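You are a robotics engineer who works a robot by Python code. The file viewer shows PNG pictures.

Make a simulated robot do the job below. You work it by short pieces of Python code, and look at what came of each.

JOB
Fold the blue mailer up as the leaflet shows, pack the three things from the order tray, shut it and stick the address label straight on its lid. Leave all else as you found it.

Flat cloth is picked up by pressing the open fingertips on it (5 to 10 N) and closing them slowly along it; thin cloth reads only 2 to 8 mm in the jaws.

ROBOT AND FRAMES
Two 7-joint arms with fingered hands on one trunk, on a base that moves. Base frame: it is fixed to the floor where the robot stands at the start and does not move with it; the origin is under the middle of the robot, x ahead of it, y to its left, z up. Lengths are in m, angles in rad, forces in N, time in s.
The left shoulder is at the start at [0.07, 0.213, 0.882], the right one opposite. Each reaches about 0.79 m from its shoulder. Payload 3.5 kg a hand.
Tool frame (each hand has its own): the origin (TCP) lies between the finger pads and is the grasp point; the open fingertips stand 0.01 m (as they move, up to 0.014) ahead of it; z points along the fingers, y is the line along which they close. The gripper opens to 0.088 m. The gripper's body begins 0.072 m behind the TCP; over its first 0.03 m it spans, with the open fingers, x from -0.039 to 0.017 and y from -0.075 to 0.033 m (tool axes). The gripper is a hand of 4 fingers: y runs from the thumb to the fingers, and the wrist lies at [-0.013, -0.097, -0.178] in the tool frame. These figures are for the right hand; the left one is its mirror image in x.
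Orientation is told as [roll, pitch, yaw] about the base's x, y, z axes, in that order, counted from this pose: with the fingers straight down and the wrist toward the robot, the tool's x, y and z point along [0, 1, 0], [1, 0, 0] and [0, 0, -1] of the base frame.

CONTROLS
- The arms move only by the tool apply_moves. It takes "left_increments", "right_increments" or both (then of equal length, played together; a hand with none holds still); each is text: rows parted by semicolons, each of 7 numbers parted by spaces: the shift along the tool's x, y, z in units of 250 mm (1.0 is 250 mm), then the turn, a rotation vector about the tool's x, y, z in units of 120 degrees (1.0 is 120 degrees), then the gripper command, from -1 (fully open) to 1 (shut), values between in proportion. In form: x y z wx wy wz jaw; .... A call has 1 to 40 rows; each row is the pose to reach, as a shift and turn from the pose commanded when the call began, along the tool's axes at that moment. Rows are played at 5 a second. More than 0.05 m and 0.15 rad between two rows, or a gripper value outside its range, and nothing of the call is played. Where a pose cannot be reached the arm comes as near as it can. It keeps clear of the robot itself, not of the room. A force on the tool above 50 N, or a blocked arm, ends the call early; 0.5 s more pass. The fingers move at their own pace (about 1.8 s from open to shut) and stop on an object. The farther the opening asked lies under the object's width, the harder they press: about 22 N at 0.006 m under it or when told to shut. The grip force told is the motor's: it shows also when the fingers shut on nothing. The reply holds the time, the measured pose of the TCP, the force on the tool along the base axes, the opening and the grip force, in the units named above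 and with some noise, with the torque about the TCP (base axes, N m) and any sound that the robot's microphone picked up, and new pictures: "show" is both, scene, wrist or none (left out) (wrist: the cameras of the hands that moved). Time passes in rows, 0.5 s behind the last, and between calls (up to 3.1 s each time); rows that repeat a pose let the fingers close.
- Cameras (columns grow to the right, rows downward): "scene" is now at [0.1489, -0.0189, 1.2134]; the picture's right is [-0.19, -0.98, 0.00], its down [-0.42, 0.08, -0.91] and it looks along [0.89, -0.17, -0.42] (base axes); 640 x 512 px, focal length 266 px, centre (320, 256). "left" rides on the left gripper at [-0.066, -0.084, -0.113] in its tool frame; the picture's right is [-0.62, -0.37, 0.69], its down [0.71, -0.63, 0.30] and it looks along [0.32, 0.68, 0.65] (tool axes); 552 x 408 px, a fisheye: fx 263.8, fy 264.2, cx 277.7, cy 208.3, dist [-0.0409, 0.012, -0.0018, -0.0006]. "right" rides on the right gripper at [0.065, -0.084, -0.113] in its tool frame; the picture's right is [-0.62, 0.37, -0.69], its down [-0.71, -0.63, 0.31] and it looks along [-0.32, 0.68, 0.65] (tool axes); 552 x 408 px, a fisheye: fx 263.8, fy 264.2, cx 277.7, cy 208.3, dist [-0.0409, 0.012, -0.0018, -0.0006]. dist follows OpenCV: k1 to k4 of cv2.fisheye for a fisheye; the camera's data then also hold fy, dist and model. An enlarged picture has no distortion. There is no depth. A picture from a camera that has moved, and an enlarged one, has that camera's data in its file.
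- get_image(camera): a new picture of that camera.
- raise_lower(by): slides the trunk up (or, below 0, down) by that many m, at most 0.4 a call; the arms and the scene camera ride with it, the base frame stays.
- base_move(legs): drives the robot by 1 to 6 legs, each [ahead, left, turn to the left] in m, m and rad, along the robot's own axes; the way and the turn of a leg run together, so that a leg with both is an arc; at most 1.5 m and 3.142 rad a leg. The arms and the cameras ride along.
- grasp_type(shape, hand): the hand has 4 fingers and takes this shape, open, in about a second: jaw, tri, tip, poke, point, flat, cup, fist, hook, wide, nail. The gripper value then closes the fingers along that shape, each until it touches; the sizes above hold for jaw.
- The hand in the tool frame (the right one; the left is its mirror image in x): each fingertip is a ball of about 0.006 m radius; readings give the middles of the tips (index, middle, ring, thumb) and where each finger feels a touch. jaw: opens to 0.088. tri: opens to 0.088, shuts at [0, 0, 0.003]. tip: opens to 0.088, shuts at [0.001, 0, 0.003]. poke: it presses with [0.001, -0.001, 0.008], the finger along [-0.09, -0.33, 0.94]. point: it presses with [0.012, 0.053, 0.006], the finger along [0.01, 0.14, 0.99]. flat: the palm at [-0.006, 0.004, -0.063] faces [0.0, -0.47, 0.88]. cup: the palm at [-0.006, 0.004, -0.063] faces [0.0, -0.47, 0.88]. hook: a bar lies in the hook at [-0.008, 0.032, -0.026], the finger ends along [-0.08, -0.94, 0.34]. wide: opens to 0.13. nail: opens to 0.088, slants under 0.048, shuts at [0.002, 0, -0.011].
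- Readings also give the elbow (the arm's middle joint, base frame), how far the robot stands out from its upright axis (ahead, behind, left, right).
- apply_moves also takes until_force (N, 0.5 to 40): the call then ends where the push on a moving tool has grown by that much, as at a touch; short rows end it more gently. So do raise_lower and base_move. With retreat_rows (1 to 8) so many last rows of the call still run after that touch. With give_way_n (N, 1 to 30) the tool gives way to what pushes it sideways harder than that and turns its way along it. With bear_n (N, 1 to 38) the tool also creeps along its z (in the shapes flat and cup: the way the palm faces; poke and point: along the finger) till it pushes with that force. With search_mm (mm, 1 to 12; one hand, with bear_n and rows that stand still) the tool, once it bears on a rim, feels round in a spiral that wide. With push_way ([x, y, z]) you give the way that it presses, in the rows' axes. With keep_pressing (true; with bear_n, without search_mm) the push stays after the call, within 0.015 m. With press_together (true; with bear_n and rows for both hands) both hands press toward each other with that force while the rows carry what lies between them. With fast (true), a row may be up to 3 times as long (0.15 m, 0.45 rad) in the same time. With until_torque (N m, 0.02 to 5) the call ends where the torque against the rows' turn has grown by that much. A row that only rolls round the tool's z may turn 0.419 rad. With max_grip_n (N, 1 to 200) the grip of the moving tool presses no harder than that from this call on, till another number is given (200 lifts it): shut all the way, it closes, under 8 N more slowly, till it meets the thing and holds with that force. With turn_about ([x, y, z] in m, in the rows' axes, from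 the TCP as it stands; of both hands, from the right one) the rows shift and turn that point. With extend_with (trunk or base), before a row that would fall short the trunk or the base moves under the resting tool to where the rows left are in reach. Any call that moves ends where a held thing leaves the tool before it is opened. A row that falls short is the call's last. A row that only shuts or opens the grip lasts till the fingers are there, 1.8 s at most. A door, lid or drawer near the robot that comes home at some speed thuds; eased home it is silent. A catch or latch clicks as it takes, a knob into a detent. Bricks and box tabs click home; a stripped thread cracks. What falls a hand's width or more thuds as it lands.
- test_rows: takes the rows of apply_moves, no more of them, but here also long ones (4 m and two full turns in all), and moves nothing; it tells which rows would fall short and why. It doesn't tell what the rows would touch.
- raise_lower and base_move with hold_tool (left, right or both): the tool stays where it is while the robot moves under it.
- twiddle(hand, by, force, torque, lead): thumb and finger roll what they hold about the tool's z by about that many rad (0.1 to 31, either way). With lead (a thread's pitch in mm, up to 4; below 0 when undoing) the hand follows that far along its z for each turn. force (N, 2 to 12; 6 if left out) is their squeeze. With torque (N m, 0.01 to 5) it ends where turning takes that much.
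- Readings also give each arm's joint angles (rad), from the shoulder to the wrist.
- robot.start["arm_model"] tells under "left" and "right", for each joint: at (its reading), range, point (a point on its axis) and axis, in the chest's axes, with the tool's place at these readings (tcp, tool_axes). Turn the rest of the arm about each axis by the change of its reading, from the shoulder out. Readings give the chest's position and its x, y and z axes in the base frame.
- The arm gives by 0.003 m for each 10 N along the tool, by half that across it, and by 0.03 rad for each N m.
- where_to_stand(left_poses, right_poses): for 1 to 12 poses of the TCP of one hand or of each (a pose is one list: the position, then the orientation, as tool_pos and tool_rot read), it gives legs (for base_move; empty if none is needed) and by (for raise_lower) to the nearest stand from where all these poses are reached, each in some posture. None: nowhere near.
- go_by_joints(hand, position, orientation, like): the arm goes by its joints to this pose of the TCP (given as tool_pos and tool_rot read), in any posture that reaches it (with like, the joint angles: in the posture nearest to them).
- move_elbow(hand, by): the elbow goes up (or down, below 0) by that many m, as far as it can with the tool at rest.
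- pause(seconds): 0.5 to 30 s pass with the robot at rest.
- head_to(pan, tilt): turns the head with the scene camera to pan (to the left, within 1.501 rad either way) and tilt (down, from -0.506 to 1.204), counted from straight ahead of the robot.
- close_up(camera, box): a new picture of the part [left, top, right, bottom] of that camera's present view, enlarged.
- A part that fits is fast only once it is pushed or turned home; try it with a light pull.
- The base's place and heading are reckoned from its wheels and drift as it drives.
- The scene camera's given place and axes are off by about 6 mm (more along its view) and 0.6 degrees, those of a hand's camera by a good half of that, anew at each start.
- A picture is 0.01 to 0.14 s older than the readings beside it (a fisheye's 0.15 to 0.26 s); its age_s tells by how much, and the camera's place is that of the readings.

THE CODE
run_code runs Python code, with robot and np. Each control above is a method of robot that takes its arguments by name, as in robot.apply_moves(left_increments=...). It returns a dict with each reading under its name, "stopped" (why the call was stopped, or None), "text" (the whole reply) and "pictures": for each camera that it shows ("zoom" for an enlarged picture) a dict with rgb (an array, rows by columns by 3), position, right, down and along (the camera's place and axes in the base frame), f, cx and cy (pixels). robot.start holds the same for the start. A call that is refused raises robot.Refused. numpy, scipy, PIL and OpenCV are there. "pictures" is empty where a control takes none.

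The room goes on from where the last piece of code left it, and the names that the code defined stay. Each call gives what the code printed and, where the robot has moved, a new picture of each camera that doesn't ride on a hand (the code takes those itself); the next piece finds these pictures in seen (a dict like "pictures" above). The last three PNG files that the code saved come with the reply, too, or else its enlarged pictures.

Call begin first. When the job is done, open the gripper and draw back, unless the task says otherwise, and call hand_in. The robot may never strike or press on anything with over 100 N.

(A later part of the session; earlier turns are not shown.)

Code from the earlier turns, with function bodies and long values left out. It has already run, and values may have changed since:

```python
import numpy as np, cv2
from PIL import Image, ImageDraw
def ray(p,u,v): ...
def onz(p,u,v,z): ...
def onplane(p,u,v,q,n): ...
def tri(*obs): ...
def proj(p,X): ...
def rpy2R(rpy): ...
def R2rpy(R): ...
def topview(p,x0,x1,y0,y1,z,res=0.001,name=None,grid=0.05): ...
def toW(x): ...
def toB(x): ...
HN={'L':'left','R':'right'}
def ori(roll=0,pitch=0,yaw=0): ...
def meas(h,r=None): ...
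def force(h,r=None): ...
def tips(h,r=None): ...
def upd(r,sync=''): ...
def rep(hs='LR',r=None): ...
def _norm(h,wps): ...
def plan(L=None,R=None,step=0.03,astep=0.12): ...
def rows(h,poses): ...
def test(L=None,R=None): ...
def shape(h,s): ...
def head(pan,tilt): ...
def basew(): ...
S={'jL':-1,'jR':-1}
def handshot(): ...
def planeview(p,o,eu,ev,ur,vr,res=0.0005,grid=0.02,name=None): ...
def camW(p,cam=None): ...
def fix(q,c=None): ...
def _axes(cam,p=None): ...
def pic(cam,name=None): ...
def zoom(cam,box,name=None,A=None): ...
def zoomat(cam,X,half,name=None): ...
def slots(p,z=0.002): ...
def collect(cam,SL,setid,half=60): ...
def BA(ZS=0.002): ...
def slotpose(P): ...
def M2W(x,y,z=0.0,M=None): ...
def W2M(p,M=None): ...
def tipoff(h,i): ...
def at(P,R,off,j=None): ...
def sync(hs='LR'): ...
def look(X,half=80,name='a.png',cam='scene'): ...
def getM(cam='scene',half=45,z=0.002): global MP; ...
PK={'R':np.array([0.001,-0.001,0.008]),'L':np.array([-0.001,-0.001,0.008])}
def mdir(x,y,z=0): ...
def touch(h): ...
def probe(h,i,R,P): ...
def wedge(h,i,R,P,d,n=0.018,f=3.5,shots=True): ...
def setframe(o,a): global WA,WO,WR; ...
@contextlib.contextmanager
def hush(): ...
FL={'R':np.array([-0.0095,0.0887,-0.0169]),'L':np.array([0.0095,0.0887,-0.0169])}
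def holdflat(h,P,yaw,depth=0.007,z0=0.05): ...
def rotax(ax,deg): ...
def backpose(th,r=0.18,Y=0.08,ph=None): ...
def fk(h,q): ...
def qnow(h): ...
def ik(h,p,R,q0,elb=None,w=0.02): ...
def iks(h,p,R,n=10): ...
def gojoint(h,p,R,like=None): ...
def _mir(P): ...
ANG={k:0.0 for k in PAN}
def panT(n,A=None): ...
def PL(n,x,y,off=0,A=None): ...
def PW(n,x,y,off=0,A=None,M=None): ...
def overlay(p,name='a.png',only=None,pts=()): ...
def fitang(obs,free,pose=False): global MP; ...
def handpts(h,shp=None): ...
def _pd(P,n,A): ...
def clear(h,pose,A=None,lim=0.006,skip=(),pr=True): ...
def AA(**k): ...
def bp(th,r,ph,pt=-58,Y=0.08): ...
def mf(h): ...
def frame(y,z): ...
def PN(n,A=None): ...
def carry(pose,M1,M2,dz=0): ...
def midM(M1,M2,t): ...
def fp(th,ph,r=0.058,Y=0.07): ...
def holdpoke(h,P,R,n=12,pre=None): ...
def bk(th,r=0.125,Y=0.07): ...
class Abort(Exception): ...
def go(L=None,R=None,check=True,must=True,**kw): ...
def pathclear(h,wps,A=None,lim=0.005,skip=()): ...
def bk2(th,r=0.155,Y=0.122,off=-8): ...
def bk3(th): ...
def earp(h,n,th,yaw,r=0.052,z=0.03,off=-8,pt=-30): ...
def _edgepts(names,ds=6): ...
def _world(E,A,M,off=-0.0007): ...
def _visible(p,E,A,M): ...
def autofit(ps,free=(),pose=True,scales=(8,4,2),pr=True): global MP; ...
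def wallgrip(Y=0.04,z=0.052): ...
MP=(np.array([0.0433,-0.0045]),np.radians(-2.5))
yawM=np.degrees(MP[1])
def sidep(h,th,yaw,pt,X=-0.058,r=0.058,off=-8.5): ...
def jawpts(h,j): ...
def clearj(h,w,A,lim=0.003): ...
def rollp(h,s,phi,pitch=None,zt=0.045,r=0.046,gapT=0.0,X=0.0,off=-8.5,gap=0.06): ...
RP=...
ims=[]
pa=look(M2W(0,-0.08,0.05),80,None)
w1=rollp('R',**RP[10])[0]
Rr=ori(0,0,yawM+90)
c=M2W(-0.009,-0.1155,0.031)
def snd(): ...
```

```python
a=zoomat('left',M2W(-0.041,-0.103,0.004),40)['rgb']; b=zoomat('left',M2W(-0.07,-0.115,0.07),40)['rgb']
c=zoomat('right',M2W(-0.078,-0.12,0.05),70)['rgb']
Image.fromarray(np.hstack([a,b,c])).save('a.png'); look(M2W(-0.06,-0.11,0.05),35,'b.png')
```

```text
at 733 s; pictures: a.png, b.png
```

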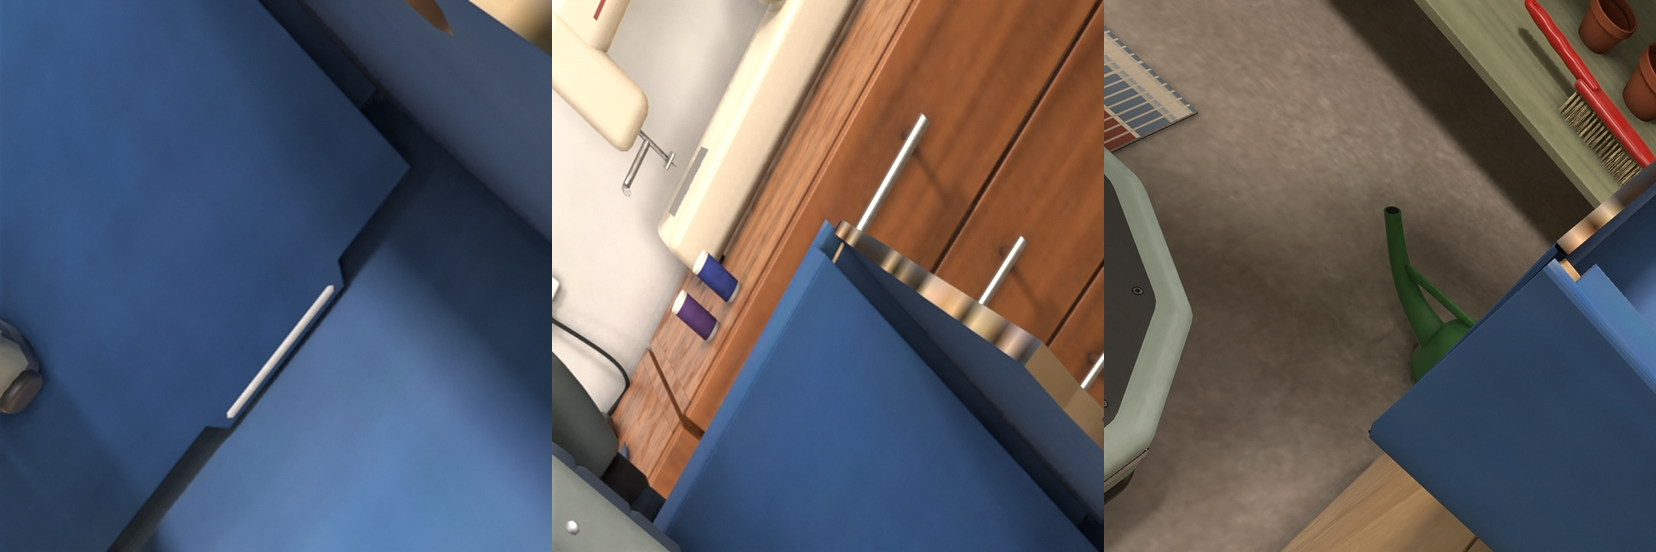

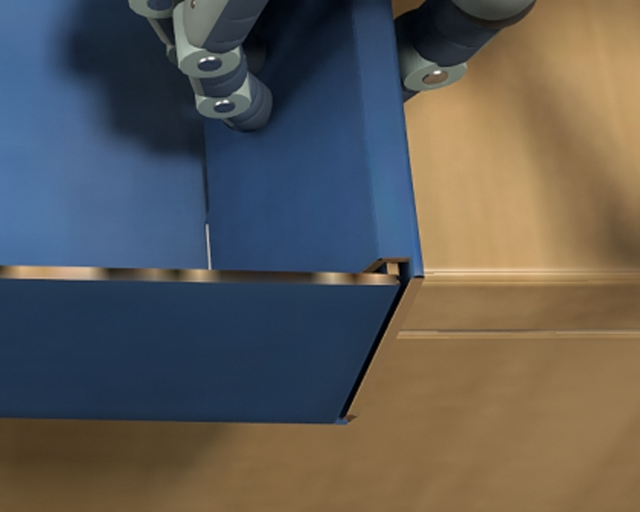

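```python
go(R=[(None,None,0.42)],hold=4,quiet=True,check=False); sync('R'); print(mf('R'),S['r']['right_finger_gap'],touch('R'))
Rr=ori(0,0,yawM+90)
go(R=[(M2W(-0.009,-0.1075,0.033),Rr,0.36)],step=0.002,hold=2,quiet=True,check=False)
go(R=[(M2W(-0.009,-0.1075,0.021),Rr,0.30)],step=0.002,until_force=5,quiet=True,check=False); sync('R')
print(W2M(meas('R')[0]),mf('R'),S['r']['right_finger_gap'],touch('R'))
p=S['R'][0]
go(R=[(p+mdir(0,-0.002),None,0.6),(p+mdir(0,-0.004,0.001),None,1.0)],hold=6,max_grip_n=200,quiet=True,check=False)
print(W2M(meas('R')[0]),mf('R'),S['r']['right_finger_gap'],S['r']['right_gripper_force'],touch('R'),snd())
zoomat('left',M2W(0,-0.11,0.02),110,'left.png')
```

```text
[0.13 1.88 0.08] 0.0251 [[-0.0135, -0.0993, 0.0368], None, None, None]
[-0.0084 -0.1077  0.021 ] [-0.42 -1.2   3.69] 0.0296 [[-0.0136, -0.0906, 0.0169], [-0.0002, -0.0903, 0.017], None, [-0.0092, -0.1209, 0.019]]
[-0.0101 -0.1131  0.0203] [ 0.38 -2.96 -0.33] 0.0206 21.9 [[-0.0141, -0.1007, 0.0178], [0.0007, -0.1011, 0.017], [0.0127, -0.1019, 0.0194], [-0.0102, -0.1222, 0.0192]] []
at 743 s; pictures: scene, left.png
```

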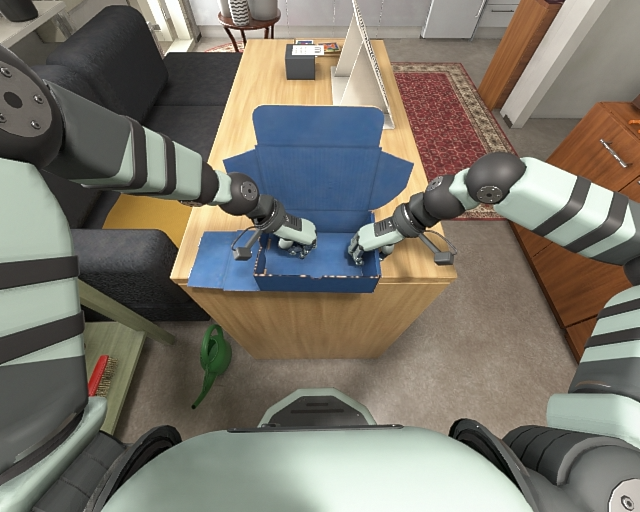

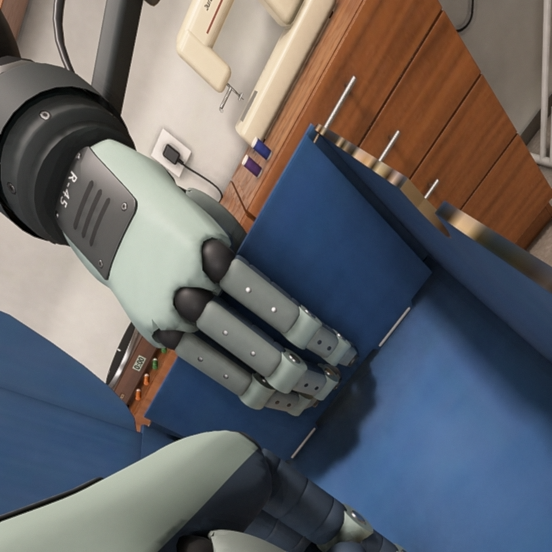

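```python
def rotabout(pose,P,ax,deg):
    Rz=rotax(ax,deg); return (P+Rz@(pose[0]-P),Rz@pose[1])
T=tips('R')[3]
for k in range(5):
    go(R=[rotabout(S['R'],T,mdir(1,0),2.5)],hold=4,quiet=True,check=False)
    print(k,W2M(tips('R')[1]),W2M(tips('R')[3]),mf('R'),S['r']['right_moment'],S['r']['right_finger_gap'],snd())
    if S['r']['right_finger_gap']<0.012: break
a=zoomat('left',M2W(-0.041,-0.103,0.004),40)['rgb']; Image.fromarray(a).save('a.png'); look(M2W(-0.06,-0.11,0.05),35,'b.png')
```

```text
0 [-0.0007 -0.0965  0.018 ] [-0.0092 -0.1237  0.0174] [ 0.71 -4.74 -1.51] [-0.03, 0.09, 0.05] 0.0195 []
1 [-0.0011 -0.0985  0.0189] [-0.0102 -0.1249  0.0172] [-1.02 -6.27 -2.67] [0.0, 0.11, 0.07] 0.0192 []
2 [-0.0013 -0.1006  0.0201] [-0.0105 -0.1249  0.0173] [-0.6  -5.55 -3.11] [-0.04, 0.08, 0.0] 0.0186 []
3 [-0.0009 -0.1064  0.0214] [-0.0093 -0.1248  0.0197] [-0.89 -7.04 -3.93] [-0.01, 0.09, 0.03] 0.0138 []
4 [-0.0004 -0.1073  0.0216] [-0.0087 -0.1258  0.0191] [-0.92 -7.79 -3.23] [-0.01, 0.1, 0.05] 0.0135 []
at 749 s; pictures: scene, a.png, b.png
```

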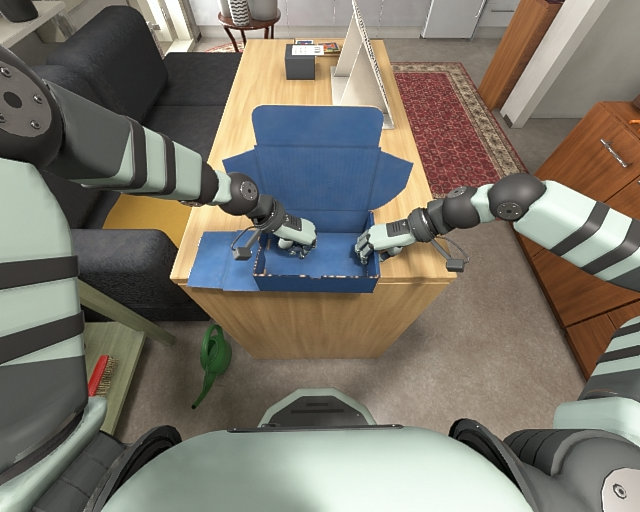

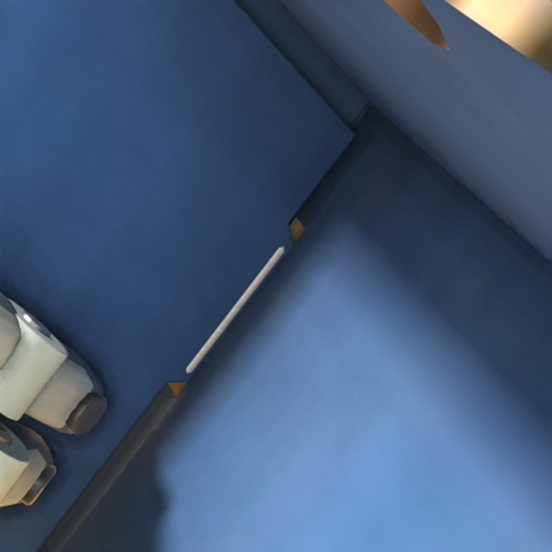

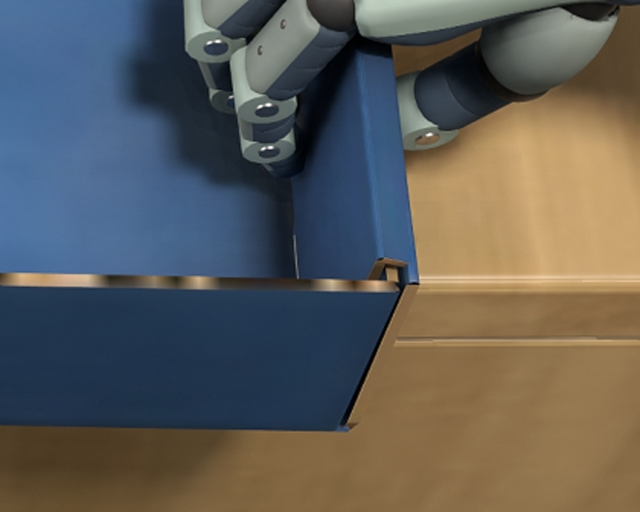

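```python
for k in range(5):
    go(R=[(S['R'][0]+mdir(0,-0.0015,0.0),)],hold=4,quiet=True,check=False)
    print(k,W2M(tips('R')[1]),W2M(tips('R')[3]),mf('R'),S['r']['right_finger_gap'],snd())
    if S['r']['right_finger_gap']<0.0105 or mf('R')[1]>6: break
print(S['r']['text'])
a=zoomat('left',M2W(-0.041,-0.108,0.004),40)['rgb']; Image.fromarray(a).save('a.png'); look(M2W(-0.06,-0.11,0.05),35,'b.png')
```

```text
0 [-0.0004 -0.1071  0.0215] [-0.0087 -0.1256  0.0188] [-0.71 -6.81 -2.4 ] 0.0128 []
1 [-0.0002 -0.1089  0.0208] [-0.0089 -0.1258  0.0187] [-0.53 -5.15 -1.81] 0.0103 []
clock: 751.8
left_tool_pos: [0.8313, 0.5127, 0.8925]
left_tool_rot: [0.004, 0.01, -2.934]
left_contact_force: [7.7, 2.3, 25.1]
left_mean force: [7.13, 2.79, 25.16]
left_still pressing with: 20
left_moment: [0.11, 0.02, -0.05]
left_finger_gap: 0.0001
left_gripper_force: 0.1
left_shape: poke
left_fingertips: [[-0.0019, -0.0001, 0.0024], [0.0077, -0.0028, -0.0393], [0.02, -0.0064, -0.0463], [-0.0038, -0.002, -0.0346]]
left_touch: [[-0.0045, 0.0033, 0.0084], -, -, -]
left_joint angles: [2.382, 0.016, 0.182, 1.874, -0.522, -0.34, -1.194]
left_elbow: [0.9893, 0.7034, 1.3021]
right_tool_pos: [0.6796, 0.5091, 0.9011]
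right_tool_rot: [0.007, -0.21, 0.124]
right_contact_force: [-4.9, 0.3, -1.6]
right_mean force: [-5.17, -0.3, -1.81]
right_moment: [0.02, 0.05, 0.01]
right_finger_gap: 0.0103
right_gripper_force: 21.5
right_shape: jaw
right_fingertips: [[0.0037, 0.0091, 0.0024], [-0.0091, 0.0096, 0.0023], [-0.0229, 0.0105, -0.0013], [-0.0004, -0.0073, 0.0009]]
right_touch: [[0.005, 0.0062, 0.0011], [-0.009, 0.006, 0.0012], [-0.0232, 0.0069, -0.0021], [0.0002, -0.0041, 0.0017]]
right_joint angles: [1.56, 1.038, 1.606, 1.965, 0.834, -0.449, -2.002]
right_elbow: [0.3221, 0.6497, 1.1075]
right joints allow a turn about the tool's z of: [5.236, -2.094]
trunk travel left (down, up): [-0.672, 0.168]
robot x, y, heading: [0.7293, 0.9613, -1.407]
stands out: [0.514, 0.264, 0.267, 0.519]
chest position: [0.7328, 0.9437, 1.1079]
chest axes: [[0.158, -0.9873, -0.015], [0.9874, 0.158, 0.0007], [0.0017, -0.0149, 0.9999]]
head pan, tilt: [0.0, 1.0]
at 752 s; pictures: scene, a.png, b.png
```

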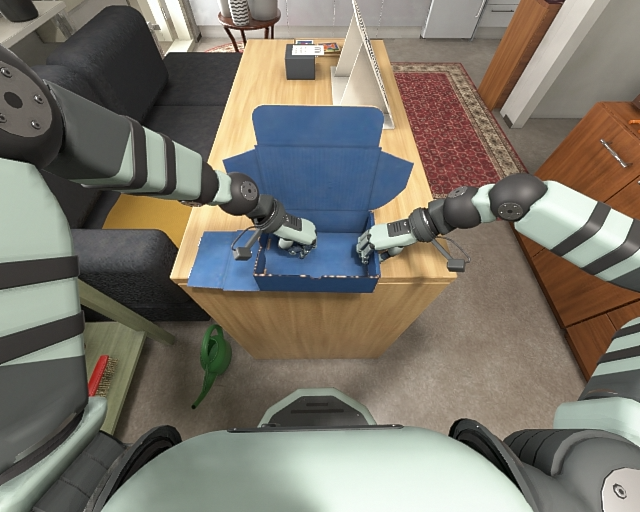

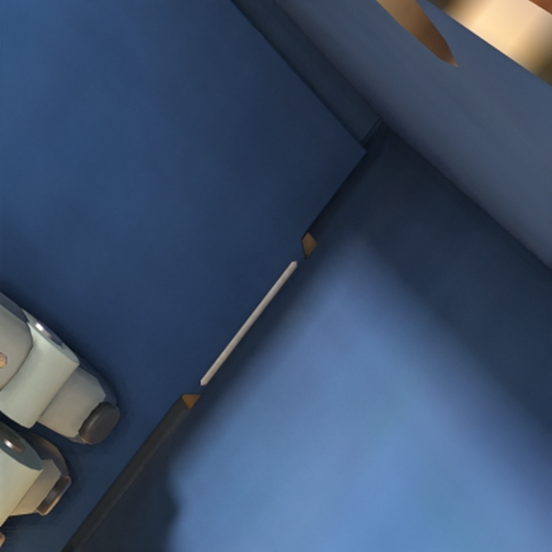

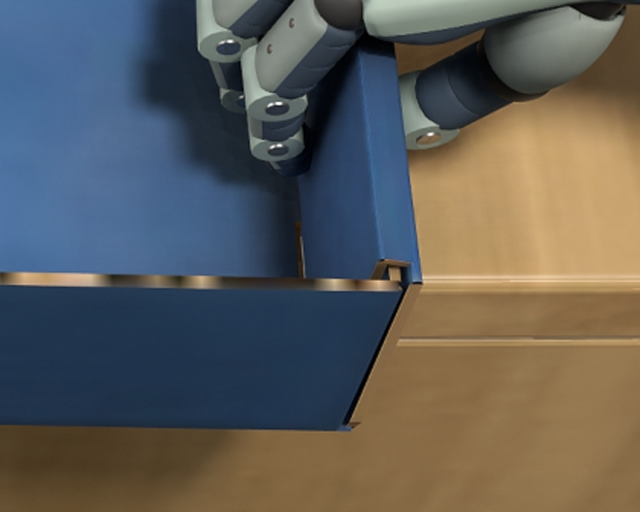

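```python
go(R=[(S['R'][0]+mdir(0,-0.003,0.0),)],hold=3,quiet=True,check=False); print(mf('R'),S['r']['right_finger_gap'],snd())
T=tips('R')[3]
for k in range(5):
    go(R=[rotabout(S['R'],T,mdir(1,0),-3)],hold=3,quiet=True,check=False)
    print(k,W2M(tips('R')[1]),W2M(tips('R')[3]),mf('R'),S['r']['right_finger_gap'],snd())
    if mf('R')[2]>6: break
a=zoomat('left',M2W(-0.041,-0.108,0.004),40)['rgb']; Image.fromarray(a).save('a.png'); look(M2W(-0.06,-0.11,0.05),35,'b.png')
```

```text
[ 0.27 -1.86 -3.83] 0.0103 []
0 [-0.0005 -0.1093  0.0201] [-0.0088 -0.1272  0.0182] [-0.92 -3.05 -4.39] 0.0098 []
1 [-0.0005 -0.1093  0.0196] [-0.0088 -0.1273  0.0187] [-0.54 -1.7  -3.97] 0.0098 []
2 [-0.0003 -0.1098  0.0191] [-0.0089 -0.1272  0.019 ] [-0.16 -2.33 -3.15] 0.0098 []
3 [ 0.001  -0.1092  0.0193] [-0.0078 -0.1251  0.0199] [ 0.08 -3.05 -0.8 ] 0.0071 []
4 [ 0.0007 -0.1092  0.0187] [-0.0074 -0.1245  0.0203] [ 0.94 -2.6   0.09] 0.007 []
at 758 s; pictures: scene, a.png, b.png
```

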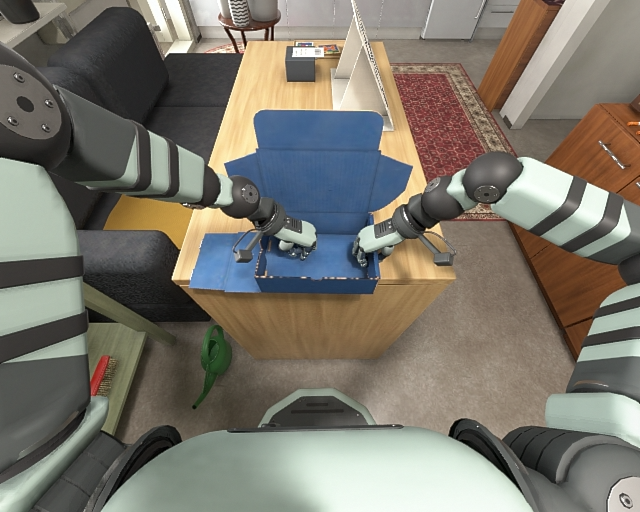

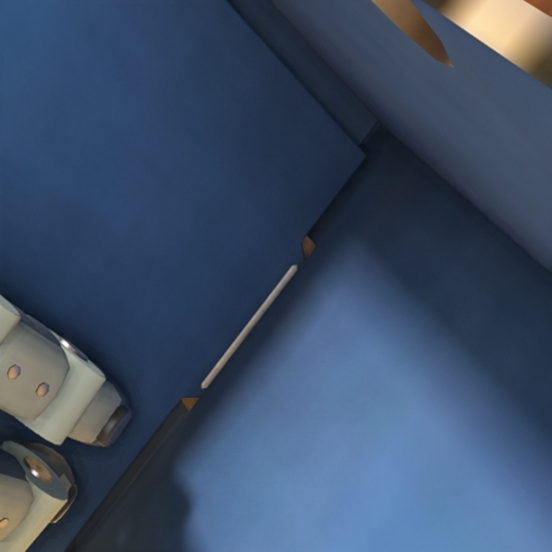

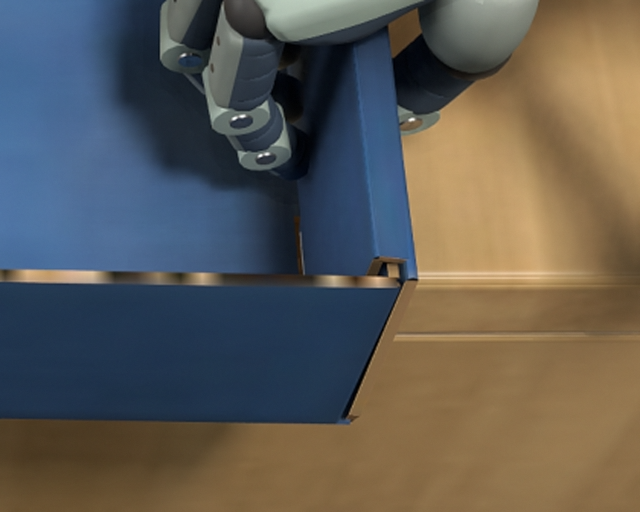

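```python
def upd(r,sync=''):
    S['r']=r
    for l in r['text'].split('\n'):
        if not l.startswith(('clock','left_','right_','left j','right j','trunk travel','robot x','stands out','chest','head pan','stopped in')): print(' !!',l)
    for h in sync: S[h]=list(meas(h))
    return r
def rep(hs='LR',r=None):
    r=r or S['r']
    if r.get('stopped'): print('STOPPED:',r['stopped'][:90])
    for h in hs:
        p,R=meas(h,r); n=HN[h]
        print(h,'p',p,'rpy',np.degrees(R2rpy(R)).round(1),'F',force(h,r).round(1),'gap',r[n+'_finger_gap'],'gf',r[n+'_gripper_force'],'err',((p-S[h][0])*1000).round(1),'elb',toW(r[n+'_elbow']).round(2))
T=tips('R')[3]
for k in range(5):
    p,R=rotabout(S['R'],T,mdir(1,0),-2)
    go(R=[(p+[0,0,-0.0012],R)],hold=3,quiet=True,check=False)
    print(k,W2M(tips('R')[1]),W2M(tips('R')[3]),mf('R'),S['r']['right_finger_gap'])
    if mf('R')[2]>9: break
a=zoomat('left',M2W(-0.041,-0.108,0.004),40)['rgb']; Image.fromarray(a).save('a.png'); look(M2W(-0.06,-0.11,0.05),35,'b.png')
```

```text
0 [ 0.0019 -0.1089  0.0202] [-0.0085 -0.1249  0.0206] [ 0.24 -2.93  3.61] 0.0075
 !! heard: click, click
1 [ 0.0019 -0.1088  0.0195] [-0.0085 -0.1248  0.0203] [-0.62 -3.    5.4 ] 0.0074
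2 [ 0.0012 -0.1101  0.0182] [-0.0093 -0.1261  0.0196] [-0.14 -3.64  8.4 ] 0.0074
3 [ 0.0001 -0.1105  0.0169] [-0.009  -0.126   0.0196] [-1.24 -3.53 10.75] 0.0077
at 762 s; pictures: scene, a.png, b.png
```

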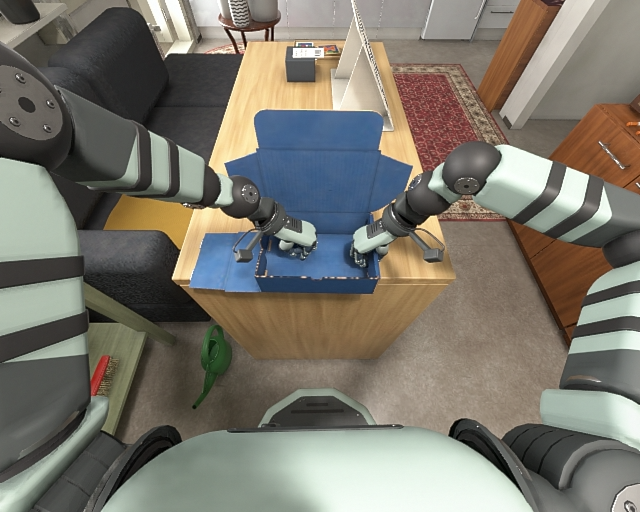

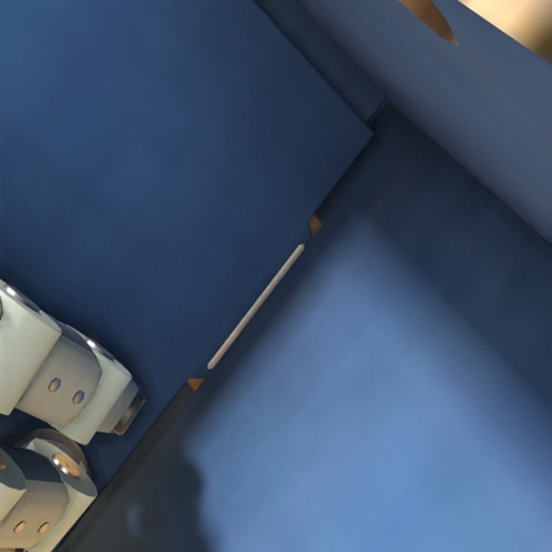

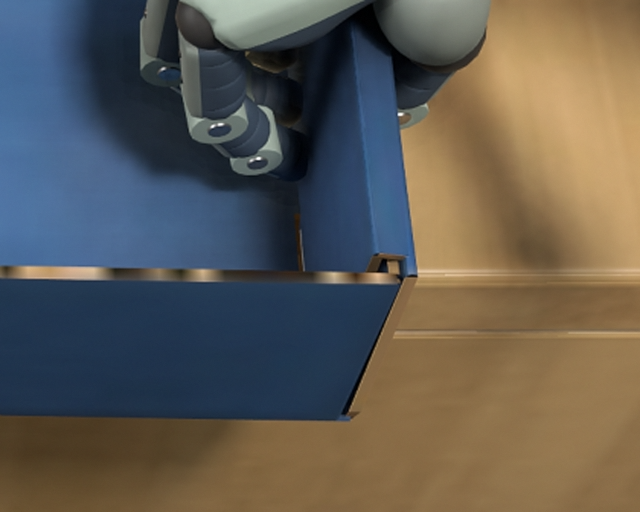

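```python
go(R=[(S['R'][0]+[0,0,0.003],)],hold=2,quiet=True,check=False)
go(R=[(None,None,0.72),(None,None,0.65),(None,None,0.55),(None,None,0.4),(None,None,0.2)],hold=3,quiet=True,check=False); sync('R'); print(touch('R'),mf('R'))
Rr=ori(0,0,yawM+90)
go(R=[(M2W(-0.009,-0.116,0.04),Rr),(M2W(-0.009,-0.116,0.11),Rr),(M2W(-0.03,-0.22,0.14),Rr)],step=0.01,quiet=True,until_force=5)
ANG.update(sR=90,tR=90,iR=90,efR=90,ebR=90,back=89)
a=zoomat('left',M2W(0,-0.11,0.03),110,'left.png'); pb=look(M2W(0,-0.03,0.07),130,None); autofit(pb,['back','front','sR']); overlay(pb)
```

```text
!! heard: click, click, click, click
[] [-0.17  0.08  0.01]
fit {'back': 88.8, 'front': 88.6, 'sR': 89.3} [ 0.0456 -0.0071] -1.9 inl 0.65
at 775 s; pictures: scene, left.png, a.png
```

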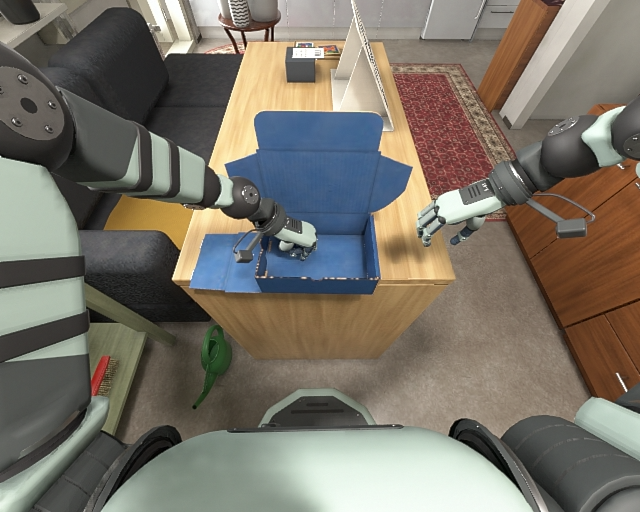

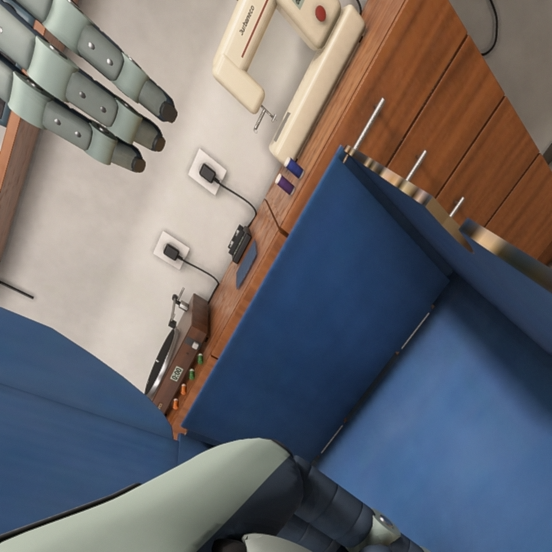

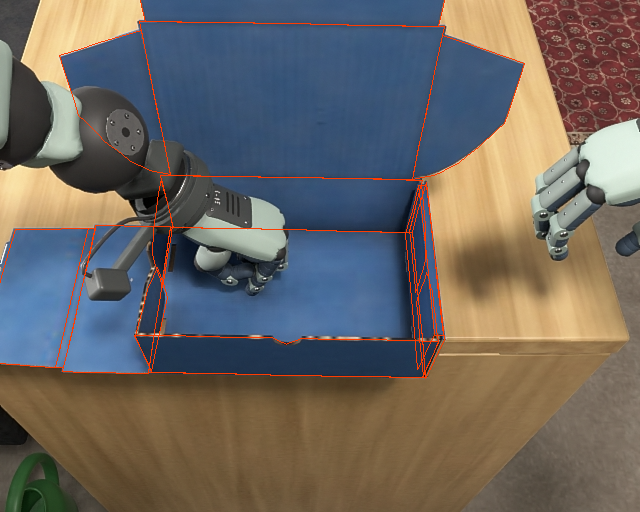

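```python
a=zoomat('left',M2W(-0.041,-0.112,0.004),35)['rgb']; b=zoomat('left',M2W(0.041,-0.112,0.004),35)['rgb']; Image.fromarray(np.hstack([a,b])).save('a.png'); look(M2W(-0.02,-0.11,0.04),45,'b.png')
sync('L'); p,R=S['L']; w=[(p+[0,0,0.02],R),(p+[0,0.0,0.11],R),(p+[-0.03,0.22,0.11],ori(0,-20,-75))]
assert not [k for k in pathclear('L',w,lim=0.003) if 'tip0' not in k]
go(L=w,quiet=True); shape('R','poke'); shape('L','flat'); sync()
pb=look(M2W(0,0,0.08),165,None); autofit(pb,['back','front']); yawM=np.degrees(MP[1])
RH=ori(0,0,yawM+85); PH=M2W(0.006,-0.028); pre=[at(PH+[0,0,0.12],RH,PK['R'])]
assert not pathclear('R',pre+[at(PH+[0,0,0.015],RH,PK['R'])],lim=0.003)
holdpoke('R',PH,RH,20,pre)
sp=[(-15,-40,-58),(0,-40,-58),(15,-42,-55),(30,-46,-48),(45,-55,-42,-0.045),(60,-68,-36,-0.028),(75,-80,-32,-0.012),(88,-85,-30,0.0)]
sp=[a if len(a)>3 else a+(-0.064,) for a in sp]
for a in sp: print(a[0],end=''); clear('L',sidep('L',*a),AA(sL=max(a[0],0)),lim=0.007)
s0=sidep('L',*sp[0]); w=[(s0[0]+[-0.05,0.11,0.17],ori(0,-45,-50)),(s0[0]+[-0.05,0.11,0.0],s0[1]),s0]
pathclear('L',w,lim=0.008); test(L=w+[sidep('L',*a) for a in sp[1:]]); print(s0[0]+s0[1]@FL['L'],qnow('L'))
```

```text
L path of 23 {}
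fit {'back': 88.8, 'front': 88.9} [ 0.0457 -0.0096] -1.8 inl 0.65
R path of 20 {}
hold [[0.0041, -0.0229, 0.0026], None, None, None] [-1.61  3.02 16.04]
-15{'tip1:table': 7, 'tip2:table': -2}
0{'tip1:table': 7, 'tip1:sL': -1, 'dip1:sL': 6, 'dip1:tL': 7, 'tip2:table': -2, 'tip2:sL': 4, 'tip2:tL': 4, 'tip2:iL': 5}
15{'tip0:sL': 4, 'tip1:sL': -1, 'tip2:table': 0}
30{'tip0:sL': 2, 'tip1:sL': -1}
45{'tip0:sL': 0, 'tip1:sL': 0}
60{'tip0:sL': 2, 'tip1:sL': 0}
75{'tip0:sL': 6, 'tip1:sL': 0}
88{'tip1:ebL': 6, 'tip1:sL': 0}
L path of 30 {'tip2:table': (-2, 29), 'tip1:table': (7, 29)}
left hand would fall short: row 11, 12, 13 (row 11: joint 1 at its end (1 is at the shoulder); short by 0.005 m and 0.035 rad; another posture of the arm reaches the last pose; with extend_with the robot looks for a place from which the rows are in reach)
left fingertips at the last pose, as now bent (base frame): [[0.928, 0.55, 0.936], [0.923, 0.529, 0.94], [0.934, 0.512, 0.939], [0.96, 0.581, 0.938]]
[-0.0128  0.1662 -0.0212] [ 2.791  0.661 -0.4    1.979 -0.75  -0.75  -1.426]
at 790 s; pictures: scene, a.png, b.png
```

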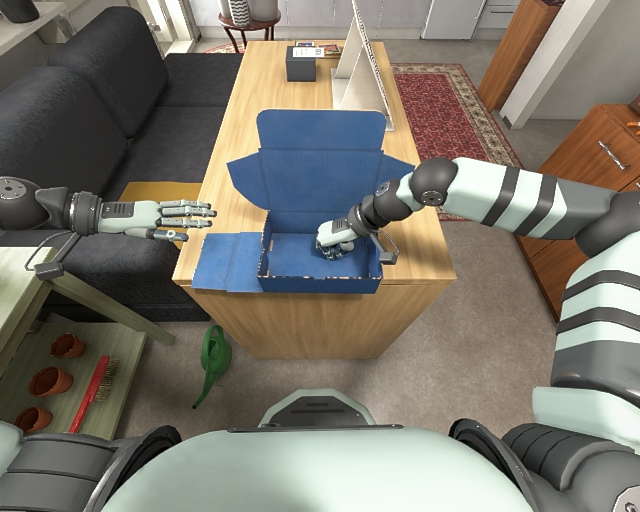

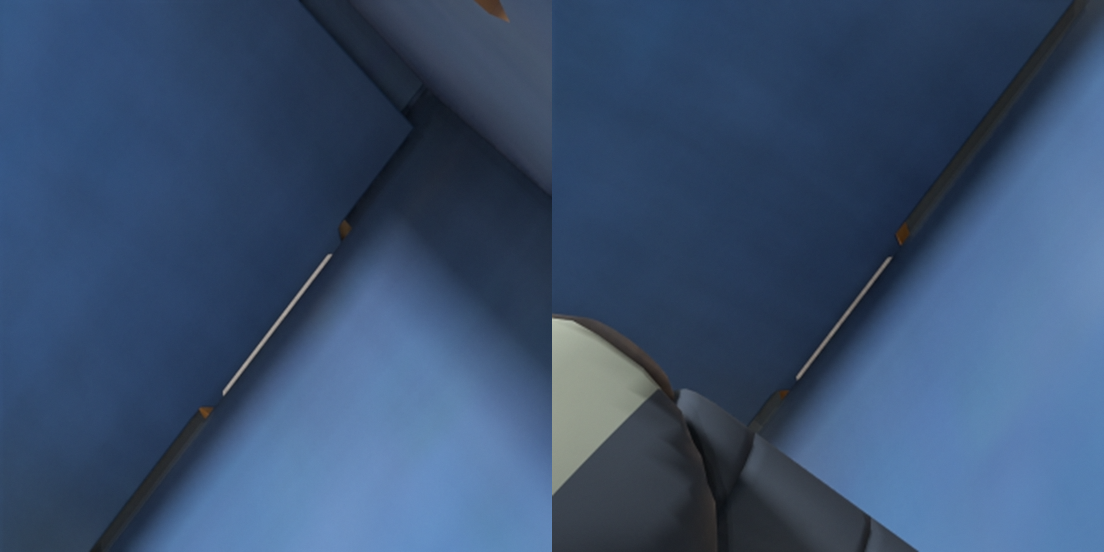

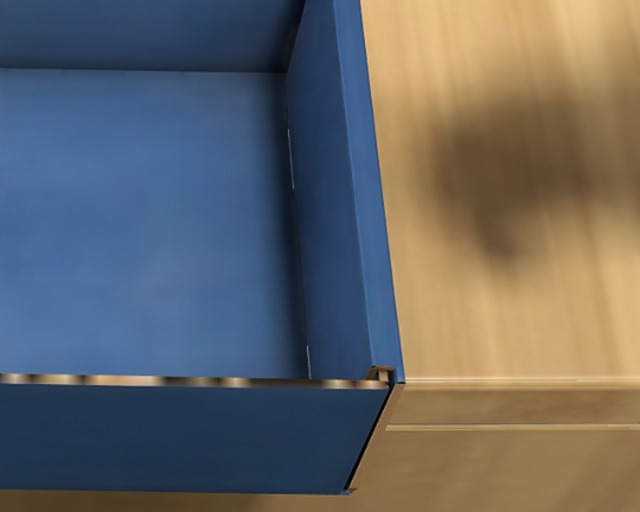

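```python
sp=[(-15,-24,-60,-0.069),(0,-24,-60,-0.069),(15,-26,-57,-0.068),(30,-36,-50,-0.060),(45,-52,-42,-0.045),(60,-68,-36,-0.028),(75,-80,-32,-0.012),(88,-85,-30,0.0)]
for a in sp[:4]: print(a[0],end=''); clear('L',sidep('L',*a),AA(sL=max(a[0],0)),lim=0.009)
s0=sidep('L',*sp[0]); w=[(s0[0]+[-0.02,0.14,0.19],ori(0,-45,-45)),(s0[0]+[-0.035,0.13,0.12],ori(0,-55,-40)),(s0[0]+[-0.035,0.12,0.0],ori(0,-60,-35)),s0]
for q,e in iks('L',*s0[:2],8): print('s0',q.round(2),e.round(2))
P0=np.array([-0.02,0.33,0.12]); R00=ori(0,-45,-50)
for q,e in iks('L',P0,R00,8): print(q.round(2),e.round(2))
q,e,ea,pts=ik('L',P0,R00,np.array([1.3,1.3,1.3,2.0,-0.3,-0.5,-1.6])); print(q,e,pts[3])
```

```text
-15{'tip2:table': 8}
0{'tip0:sL': 7, 'tip1:sL': -1, 'dip1:sL': 8, 'tip2:table': 8, 'tip2:sL': 4, 'tip2:tL': 4, 'tip2:iL': 4}
15{'tip0:sL': 3, 'tip1:sL': -1, 'dip1:sL': 9, 'tip2:table': 8, 'tip2:sL': 8, 'tip2:tL': 8}
30{'tip0:sL': -1, 'tip1:sL': -1, 'dip1:sL': 8}
s0 [ 2.64  2.25 -0.72  2.03 -0.7  -0.42 -2.66] [-0.4   0.43  0.05]
s0 [-0.01  1.03  1.71  1.99 -1.15 -0.32 -2.54] [-0.32  0.45  0.06]
[ 2.9   0.89 -1.    2.06 -1.32 -0.57 -1.46] [-0.26  0.46  0.39]
[ 1.45  2.01  1.47  2.13  0.04 -0.74 -1.79] [-0.42  0.49  0.24]
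[ 1.4339  2.0142  1.4809  2.1336  0.0274 -0.7382 -1.7915] 8.814502038311467e-06 [-0.4221  0.4943  0.2464]
at 790 s; pictures: none, as the robot has not moved
```

```python
P0=np.array([0.02,0.30,0.12]); R00=ori(0,-35,-65)
q,e,ea,pts=ik('L',P0,R00,np.array([1.6,1.1,1.1,2.0,0,-0.7,-1.7]),elb=np.array([-0.22,0.49,0.22])); print(q,e,pts[3])
gojoint('L',P0,R00,q); print(qnow('L'))
w=[(s0[0]+[-0.01,0.17,0.17],ori(0,-48,-50)),(s0[0]+[-0.03,0.15,0.10],ori(0,-55,-42)),(s0[0]+[-0.035,0.12,0.0],ori(0,-60,-35)),s0]
pathclear('L',w,lim=0.008); test(L=w+[sidep('L',*a) for a in sp[1:]])
```

```text
[ 1.8901  1.6943  1.3427  1.9356  0.5692 -0.8249 -1.9456] 1.3099412148079856e-05 [-0.3283  0.5115  0.2252]
L p [0.0205 0.2995 0.1216] rpy [  0.1 -34.8 -65.1] F [ 0.8 -0.3 -0.4] gap 0.0001 gf 0.1 err [ 0.5 -0.5  1.6] elb [-0.34  0.51  0.22]
[ 2.201  1.716  1.077  1.934  0.653 -0.815 -1.986]
L path of 30 {}
left hand would fall short: row 12, 13, 14 (row 12: joint 1 at its end (1 is at the shoulder); short by 0.005 m and 0.052 rad; another posture of the arm reaches the last pose; with extend_with the robot looks for a place from which the rows are in reach)
left fingertips at the last pose, as now bent (base frame): [[0.928, 0.551, 0.937], [0.923, 0.53, 0.94], [0.934, 0.513, 0.939], [0.96, 0.582, 0.938]]
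at 794 s; pictures: scene
```

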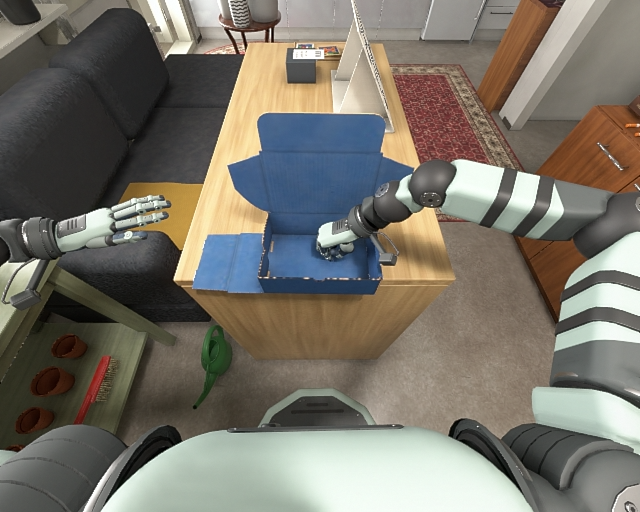

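```python
sp=[(-15,-24,-60,-0.069),(0,-24,-60,-0.069),(15,-26,-57,-0.068),(30,-36,-52,-0.060),(45,-45,-48,-0.052,0.058,-10),(60,-50,-45,-0.045,0.058,-12),(75,-52,-45,-0.04,0.058,-14),(91,-52,-45,-0.04,0.058,-15)]
for a in sp[3:]: print(a[0],end=''); clear('L',sidep('L',*a),AA(sL=max(a[0],0)),lim=0.005)
test(L=w+[sidep('L',*a) for a in sp[1:]])
```

```text
30{'tip0:sL': -1, 'tip1:sL': -1}
45{'tip0:sL': -1, 'tip1:sL': 1}
60{'tip0:sL': 0, 'tip1:sL': 3}
75{'tip0:sL': 1}
91{'tip0:efL': 4, 'tip0:sL': 0}
every row is in reach
left fingertips at the last pose, as now bent (base frame): [[0.914, 0.589, 0.935], [0.921, 0.57, 0.941], [0.94, 0.562, 0.938], [0.922, 0.632, 0.926]]
at 794 s; pictures: scene
```

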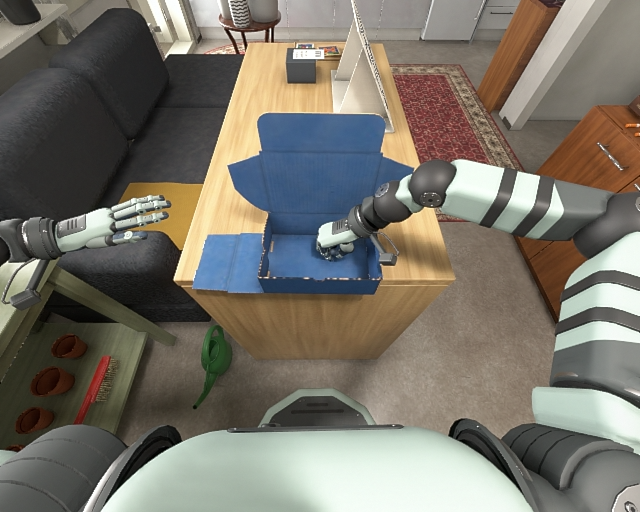

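```python
go(L=w,step=0.02,until_force=6,quiet=True); print(W2M(tips('L')[1]),tips('L'))
assert not S['r']['stopped']
go(L=[sidep('L',*a) for a in sp[1:5]],step=0.005,astep=0.06,hold=3,quiet=True); print(mf('L'),touch('L'),mf('R'))
ANG['sL']=45; pb=look(M2W(0,0.08,0.05),130,None); autofit(pb,['sL']); overlay(pb)
```

```text
[-0.069   0.1738 -0.0222] [[-0.0314  0.1512 -0.0296]
 [-0.0178  0.1663 -0.0222]
 [-0.0144  0.1852 -0.0266]
 [-0.0717  0.144  -0.0467]]
[ 0.07  0.51 -2.4 ] [[-0.0719, 0.1542, 0.0387], None, None, None] [-1.49  1.37 20.55]
fit {'sL': 39.8} [ 0.0436 -0.0201] -2.6 inl 0.5
at 816 s; pictures: scene, a.png
```

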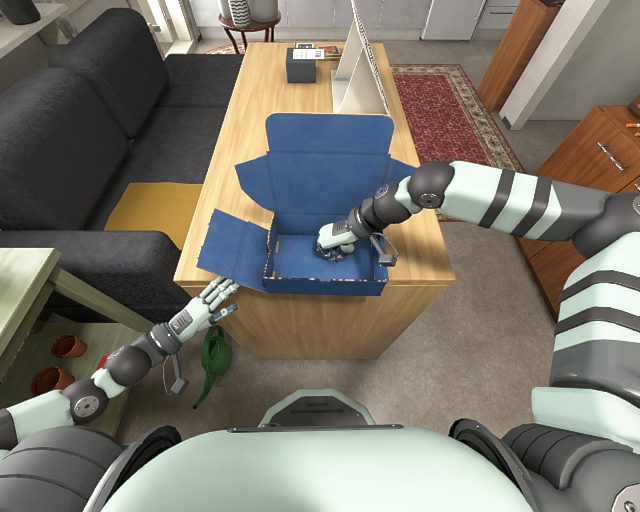

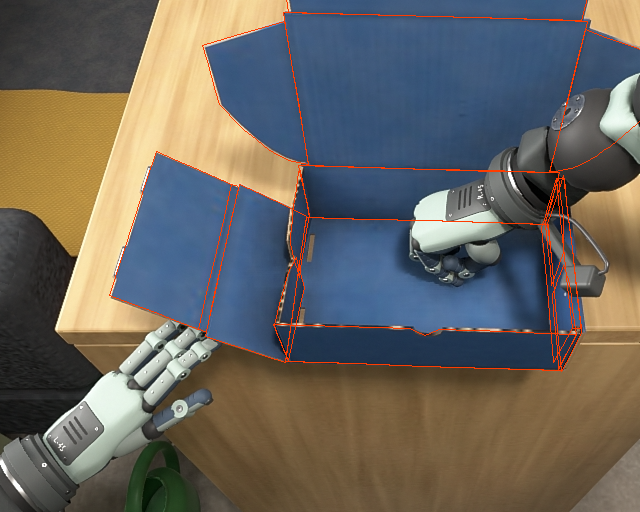

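```python
yawM=np.degrees(MP[1])
sp2=[(45,-45,-48,-0.045,0.058,-10),(60,-50,-45,-0.035,0.058,-12),(75,-52,-45,-0.03,0.058,-14),(91,-52,-45,-0.03,0.058,-15)]
go(L=[sidep('L',*a) for a in sp2],step=0.004,astep=0.05,hold=8,until_force=7,quiet=True); print(mf('L'),touch('L'),mf('R'),touch('R'))
ANG['sL']=89; pa=look(M2W(0,0.06,0.07),130,None); autofit(pa,['sL']); ims=[overlay(pa,None)]
p,R=S['L']; go(L=[(p+[-0.01,0.06,-0.005],R),(p+[-0.02,0.13,0.01],R),(p+[0.02,0.2,0.12],R)],step=0.012,quiet=True)
ANG['sL']=60; pb=look(M2W(0,0.06,0.07),130,None); autofit(pb,['sL','back'],scales=(8,8,4,2)); ims.append(overlay(pb,None)); Image.fromarray(np.hstack(ims)).save('a.png'); rep(); print(qnow('L'))
```

```text
[ 0.02  1.82 -0.31] [[-0.0514, 0.1224, 0.0584], None, None, None] [-1.59  1.   20.21] [[0.0026, -0.0287, 0.0027], None, None, None]
fit {'sL': 87.6} [ 0.0437 -0.0225] -2.1 inl 0.56
fit {'sL': 55.8, 'back': 88.7} [ 0.0439 -0.0219] -2.4 inl 0.55
L p [0.0023 0.3508 0.1055] rpy [  0.2 -45.1 -54.7] F [ 0.3 -0.9  0. ] gap 0.0 gf 0.0 err [-0.4 -0.3 -0.1] elb [-0.4   0.5   0.19]
R p [ 0.0529 -0.0391  0.0055] rpy [-0.1 -0.3 83.5] F [-1.8  0.4 19.4] gap 0.0 gf 0.0 err [-0.3 -4.1 -5.3] elb [-0.09 -0.37  0.27]
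[ 1.997  1.934  1.126  1.923  0.408 -0.869 -1.991]
at 827 s; pictures: scene, a.png
```

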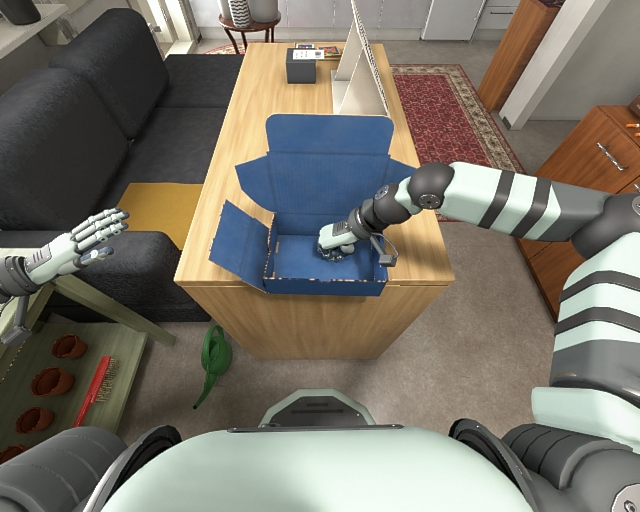

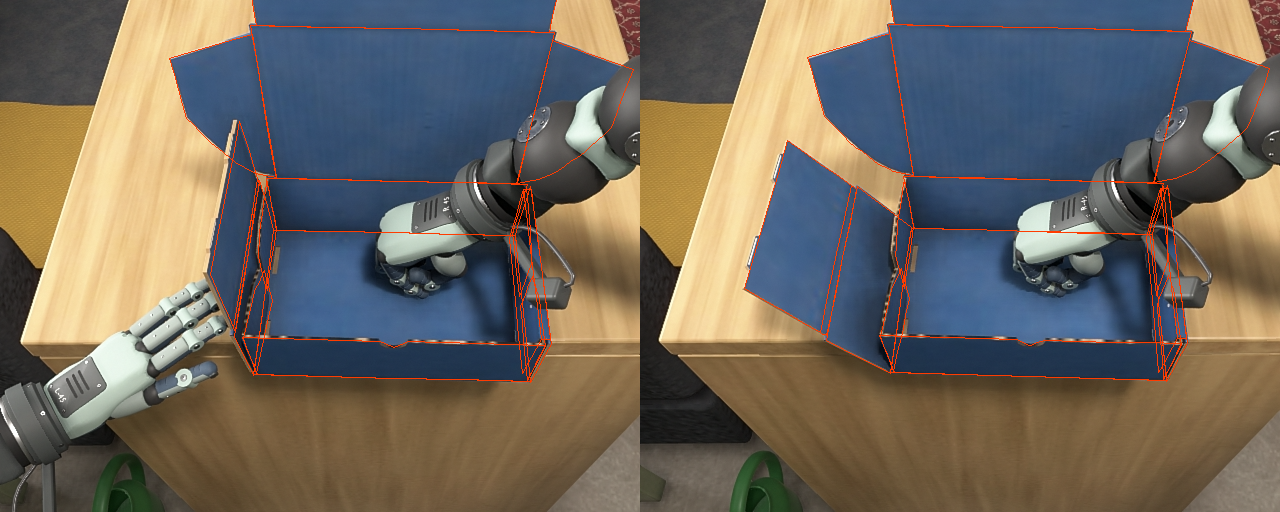

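```python
yawM=np.degrees(MP[1]); print(S['r']['right_fingertips'])
shape('L','jaw'); sync('L')
RP[0]=dict(s=46,phi=0,pitch=-75,gap=0.045); RP[1]=dict(s=58,phi=0,pitch=-70,gap=0.052)
w0=rollp('L',**RP[0])[0]; P0=w0[0]+[0,0.07,0.08]; R00=ori(0,-55,yawM-90)
for q,e in iks('L',P0,R00,10): print(q.round(2),e.round(2))
clearj('L',w0,rollp('L',**RP[0])[1],0.006)
test(L=[(P0,R00),(w0[0]+[0,0.06,0.01],w0[1],w0[2])]+[rollp('L',**d)[0] for d in RP])
```

```text
[[0.0037, -0.0103, -0.0037], [-0.0086, -0.0033, -0.0388], [-0.0214, -0.0058, -0.0465], [0.0046, -0.0016, -0.0334]]
[ 1.41  1.3   1.44  1.46 -0.45 -1.45 -1.42] [-0.22  0.49  0.22]
[ 1.45  1.26  1.32  1.41 -0.79 -1.44 -1.16] [-0.21  0.49  0.22]
{'tip0:iL': 0, 'dip0:iL': 2, 'tip1:iL': 0, 'dip1:iL': 2, 'tip2:iL': 1, 'dip2:iL': 2}
every row is in reach
left fingertips at the last pose, as now bent (base frame): [[0.842, 0.535, 0.913], [0.843, 0.521, 0.911], [0.845, 0.507, 0.915], [0.942, 0.541, 0.918]]
at 829 s; pictures: scene
```

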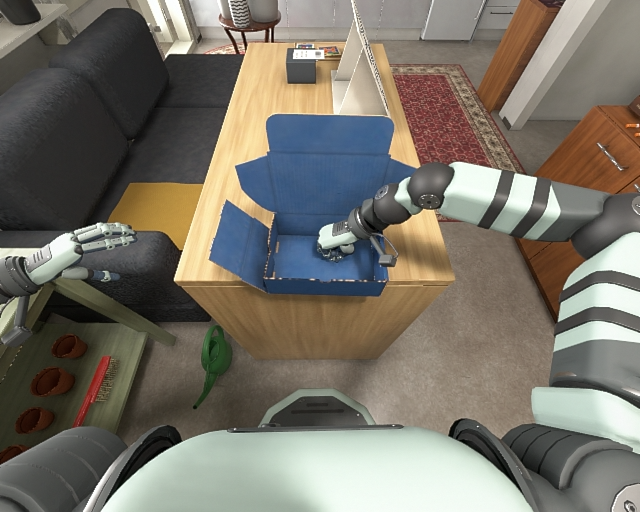

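```python
w=[(P0,R00,w0[2]),(w0[0]+[0,0.06,0.012],w0[1],w0[2]),w0]
go(L=w[:1],quiet=True,hold=2); pathclear('L',w[1:]+[rollp('L',**d)[0] for d in RP[1:3]],lim=0.006,skip=('iL','tL','sL'))
go(L=w[1:],step=0.015,quiet=True,until_force=5); assert not S['r']['stopped']
ims=[]
go(L=[rollp('L',**d)[0] for d in RP[1:7]],step=0.005,astep=0.05,hold=3,quiet=True); print(mf('L'),touch('L'),mf('R'))
ANG.update(rollp('L',**RP[6])[1]); pa=look(M2W(0,0.06,0.07),110,None); old=MP; autofit(pa,[]); ims.append(overlay(pa,None,['base','sL','tL','iL']))
assert np.linalg.norm(old[0]-MP[0])<0.006 and mf('L')[2]<4
go(L=[rollp('L',**d)[0] for d in RP[7:9]],step=0.003,astep=0.04,hold=3,quiet=True,until_force=8); print(mf('L'),touch('L'),mf('R'))
ANG.update(rollp('L',**RP[8])[1]); pa=look(M2W(0,0.06,0.07),110,None); ims.append(overlay(pa,None,['base','sL','tL','iL'])); Image.fromarray(np.hstack(ims)).save('a.png')
```

```text
L path of 15 {}
[0.18 1.01 1.86] [[-0.0134, 0.0682, 0.0861], [-0.0001, 0.064, 0.0853], None, None] [ 0.35  2.66 19.81]
fit {} [ 0.0439 -0.0224] -2.3 inl 0.68
[ 0.13 -0.79  3.13] [[-0.014, 0.0786, 0.0485], [0.002, 0.0754, 0.0459], None, None] [-0.07  2.58 20.87]
at 848 s; pictures: scene, a.png
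```

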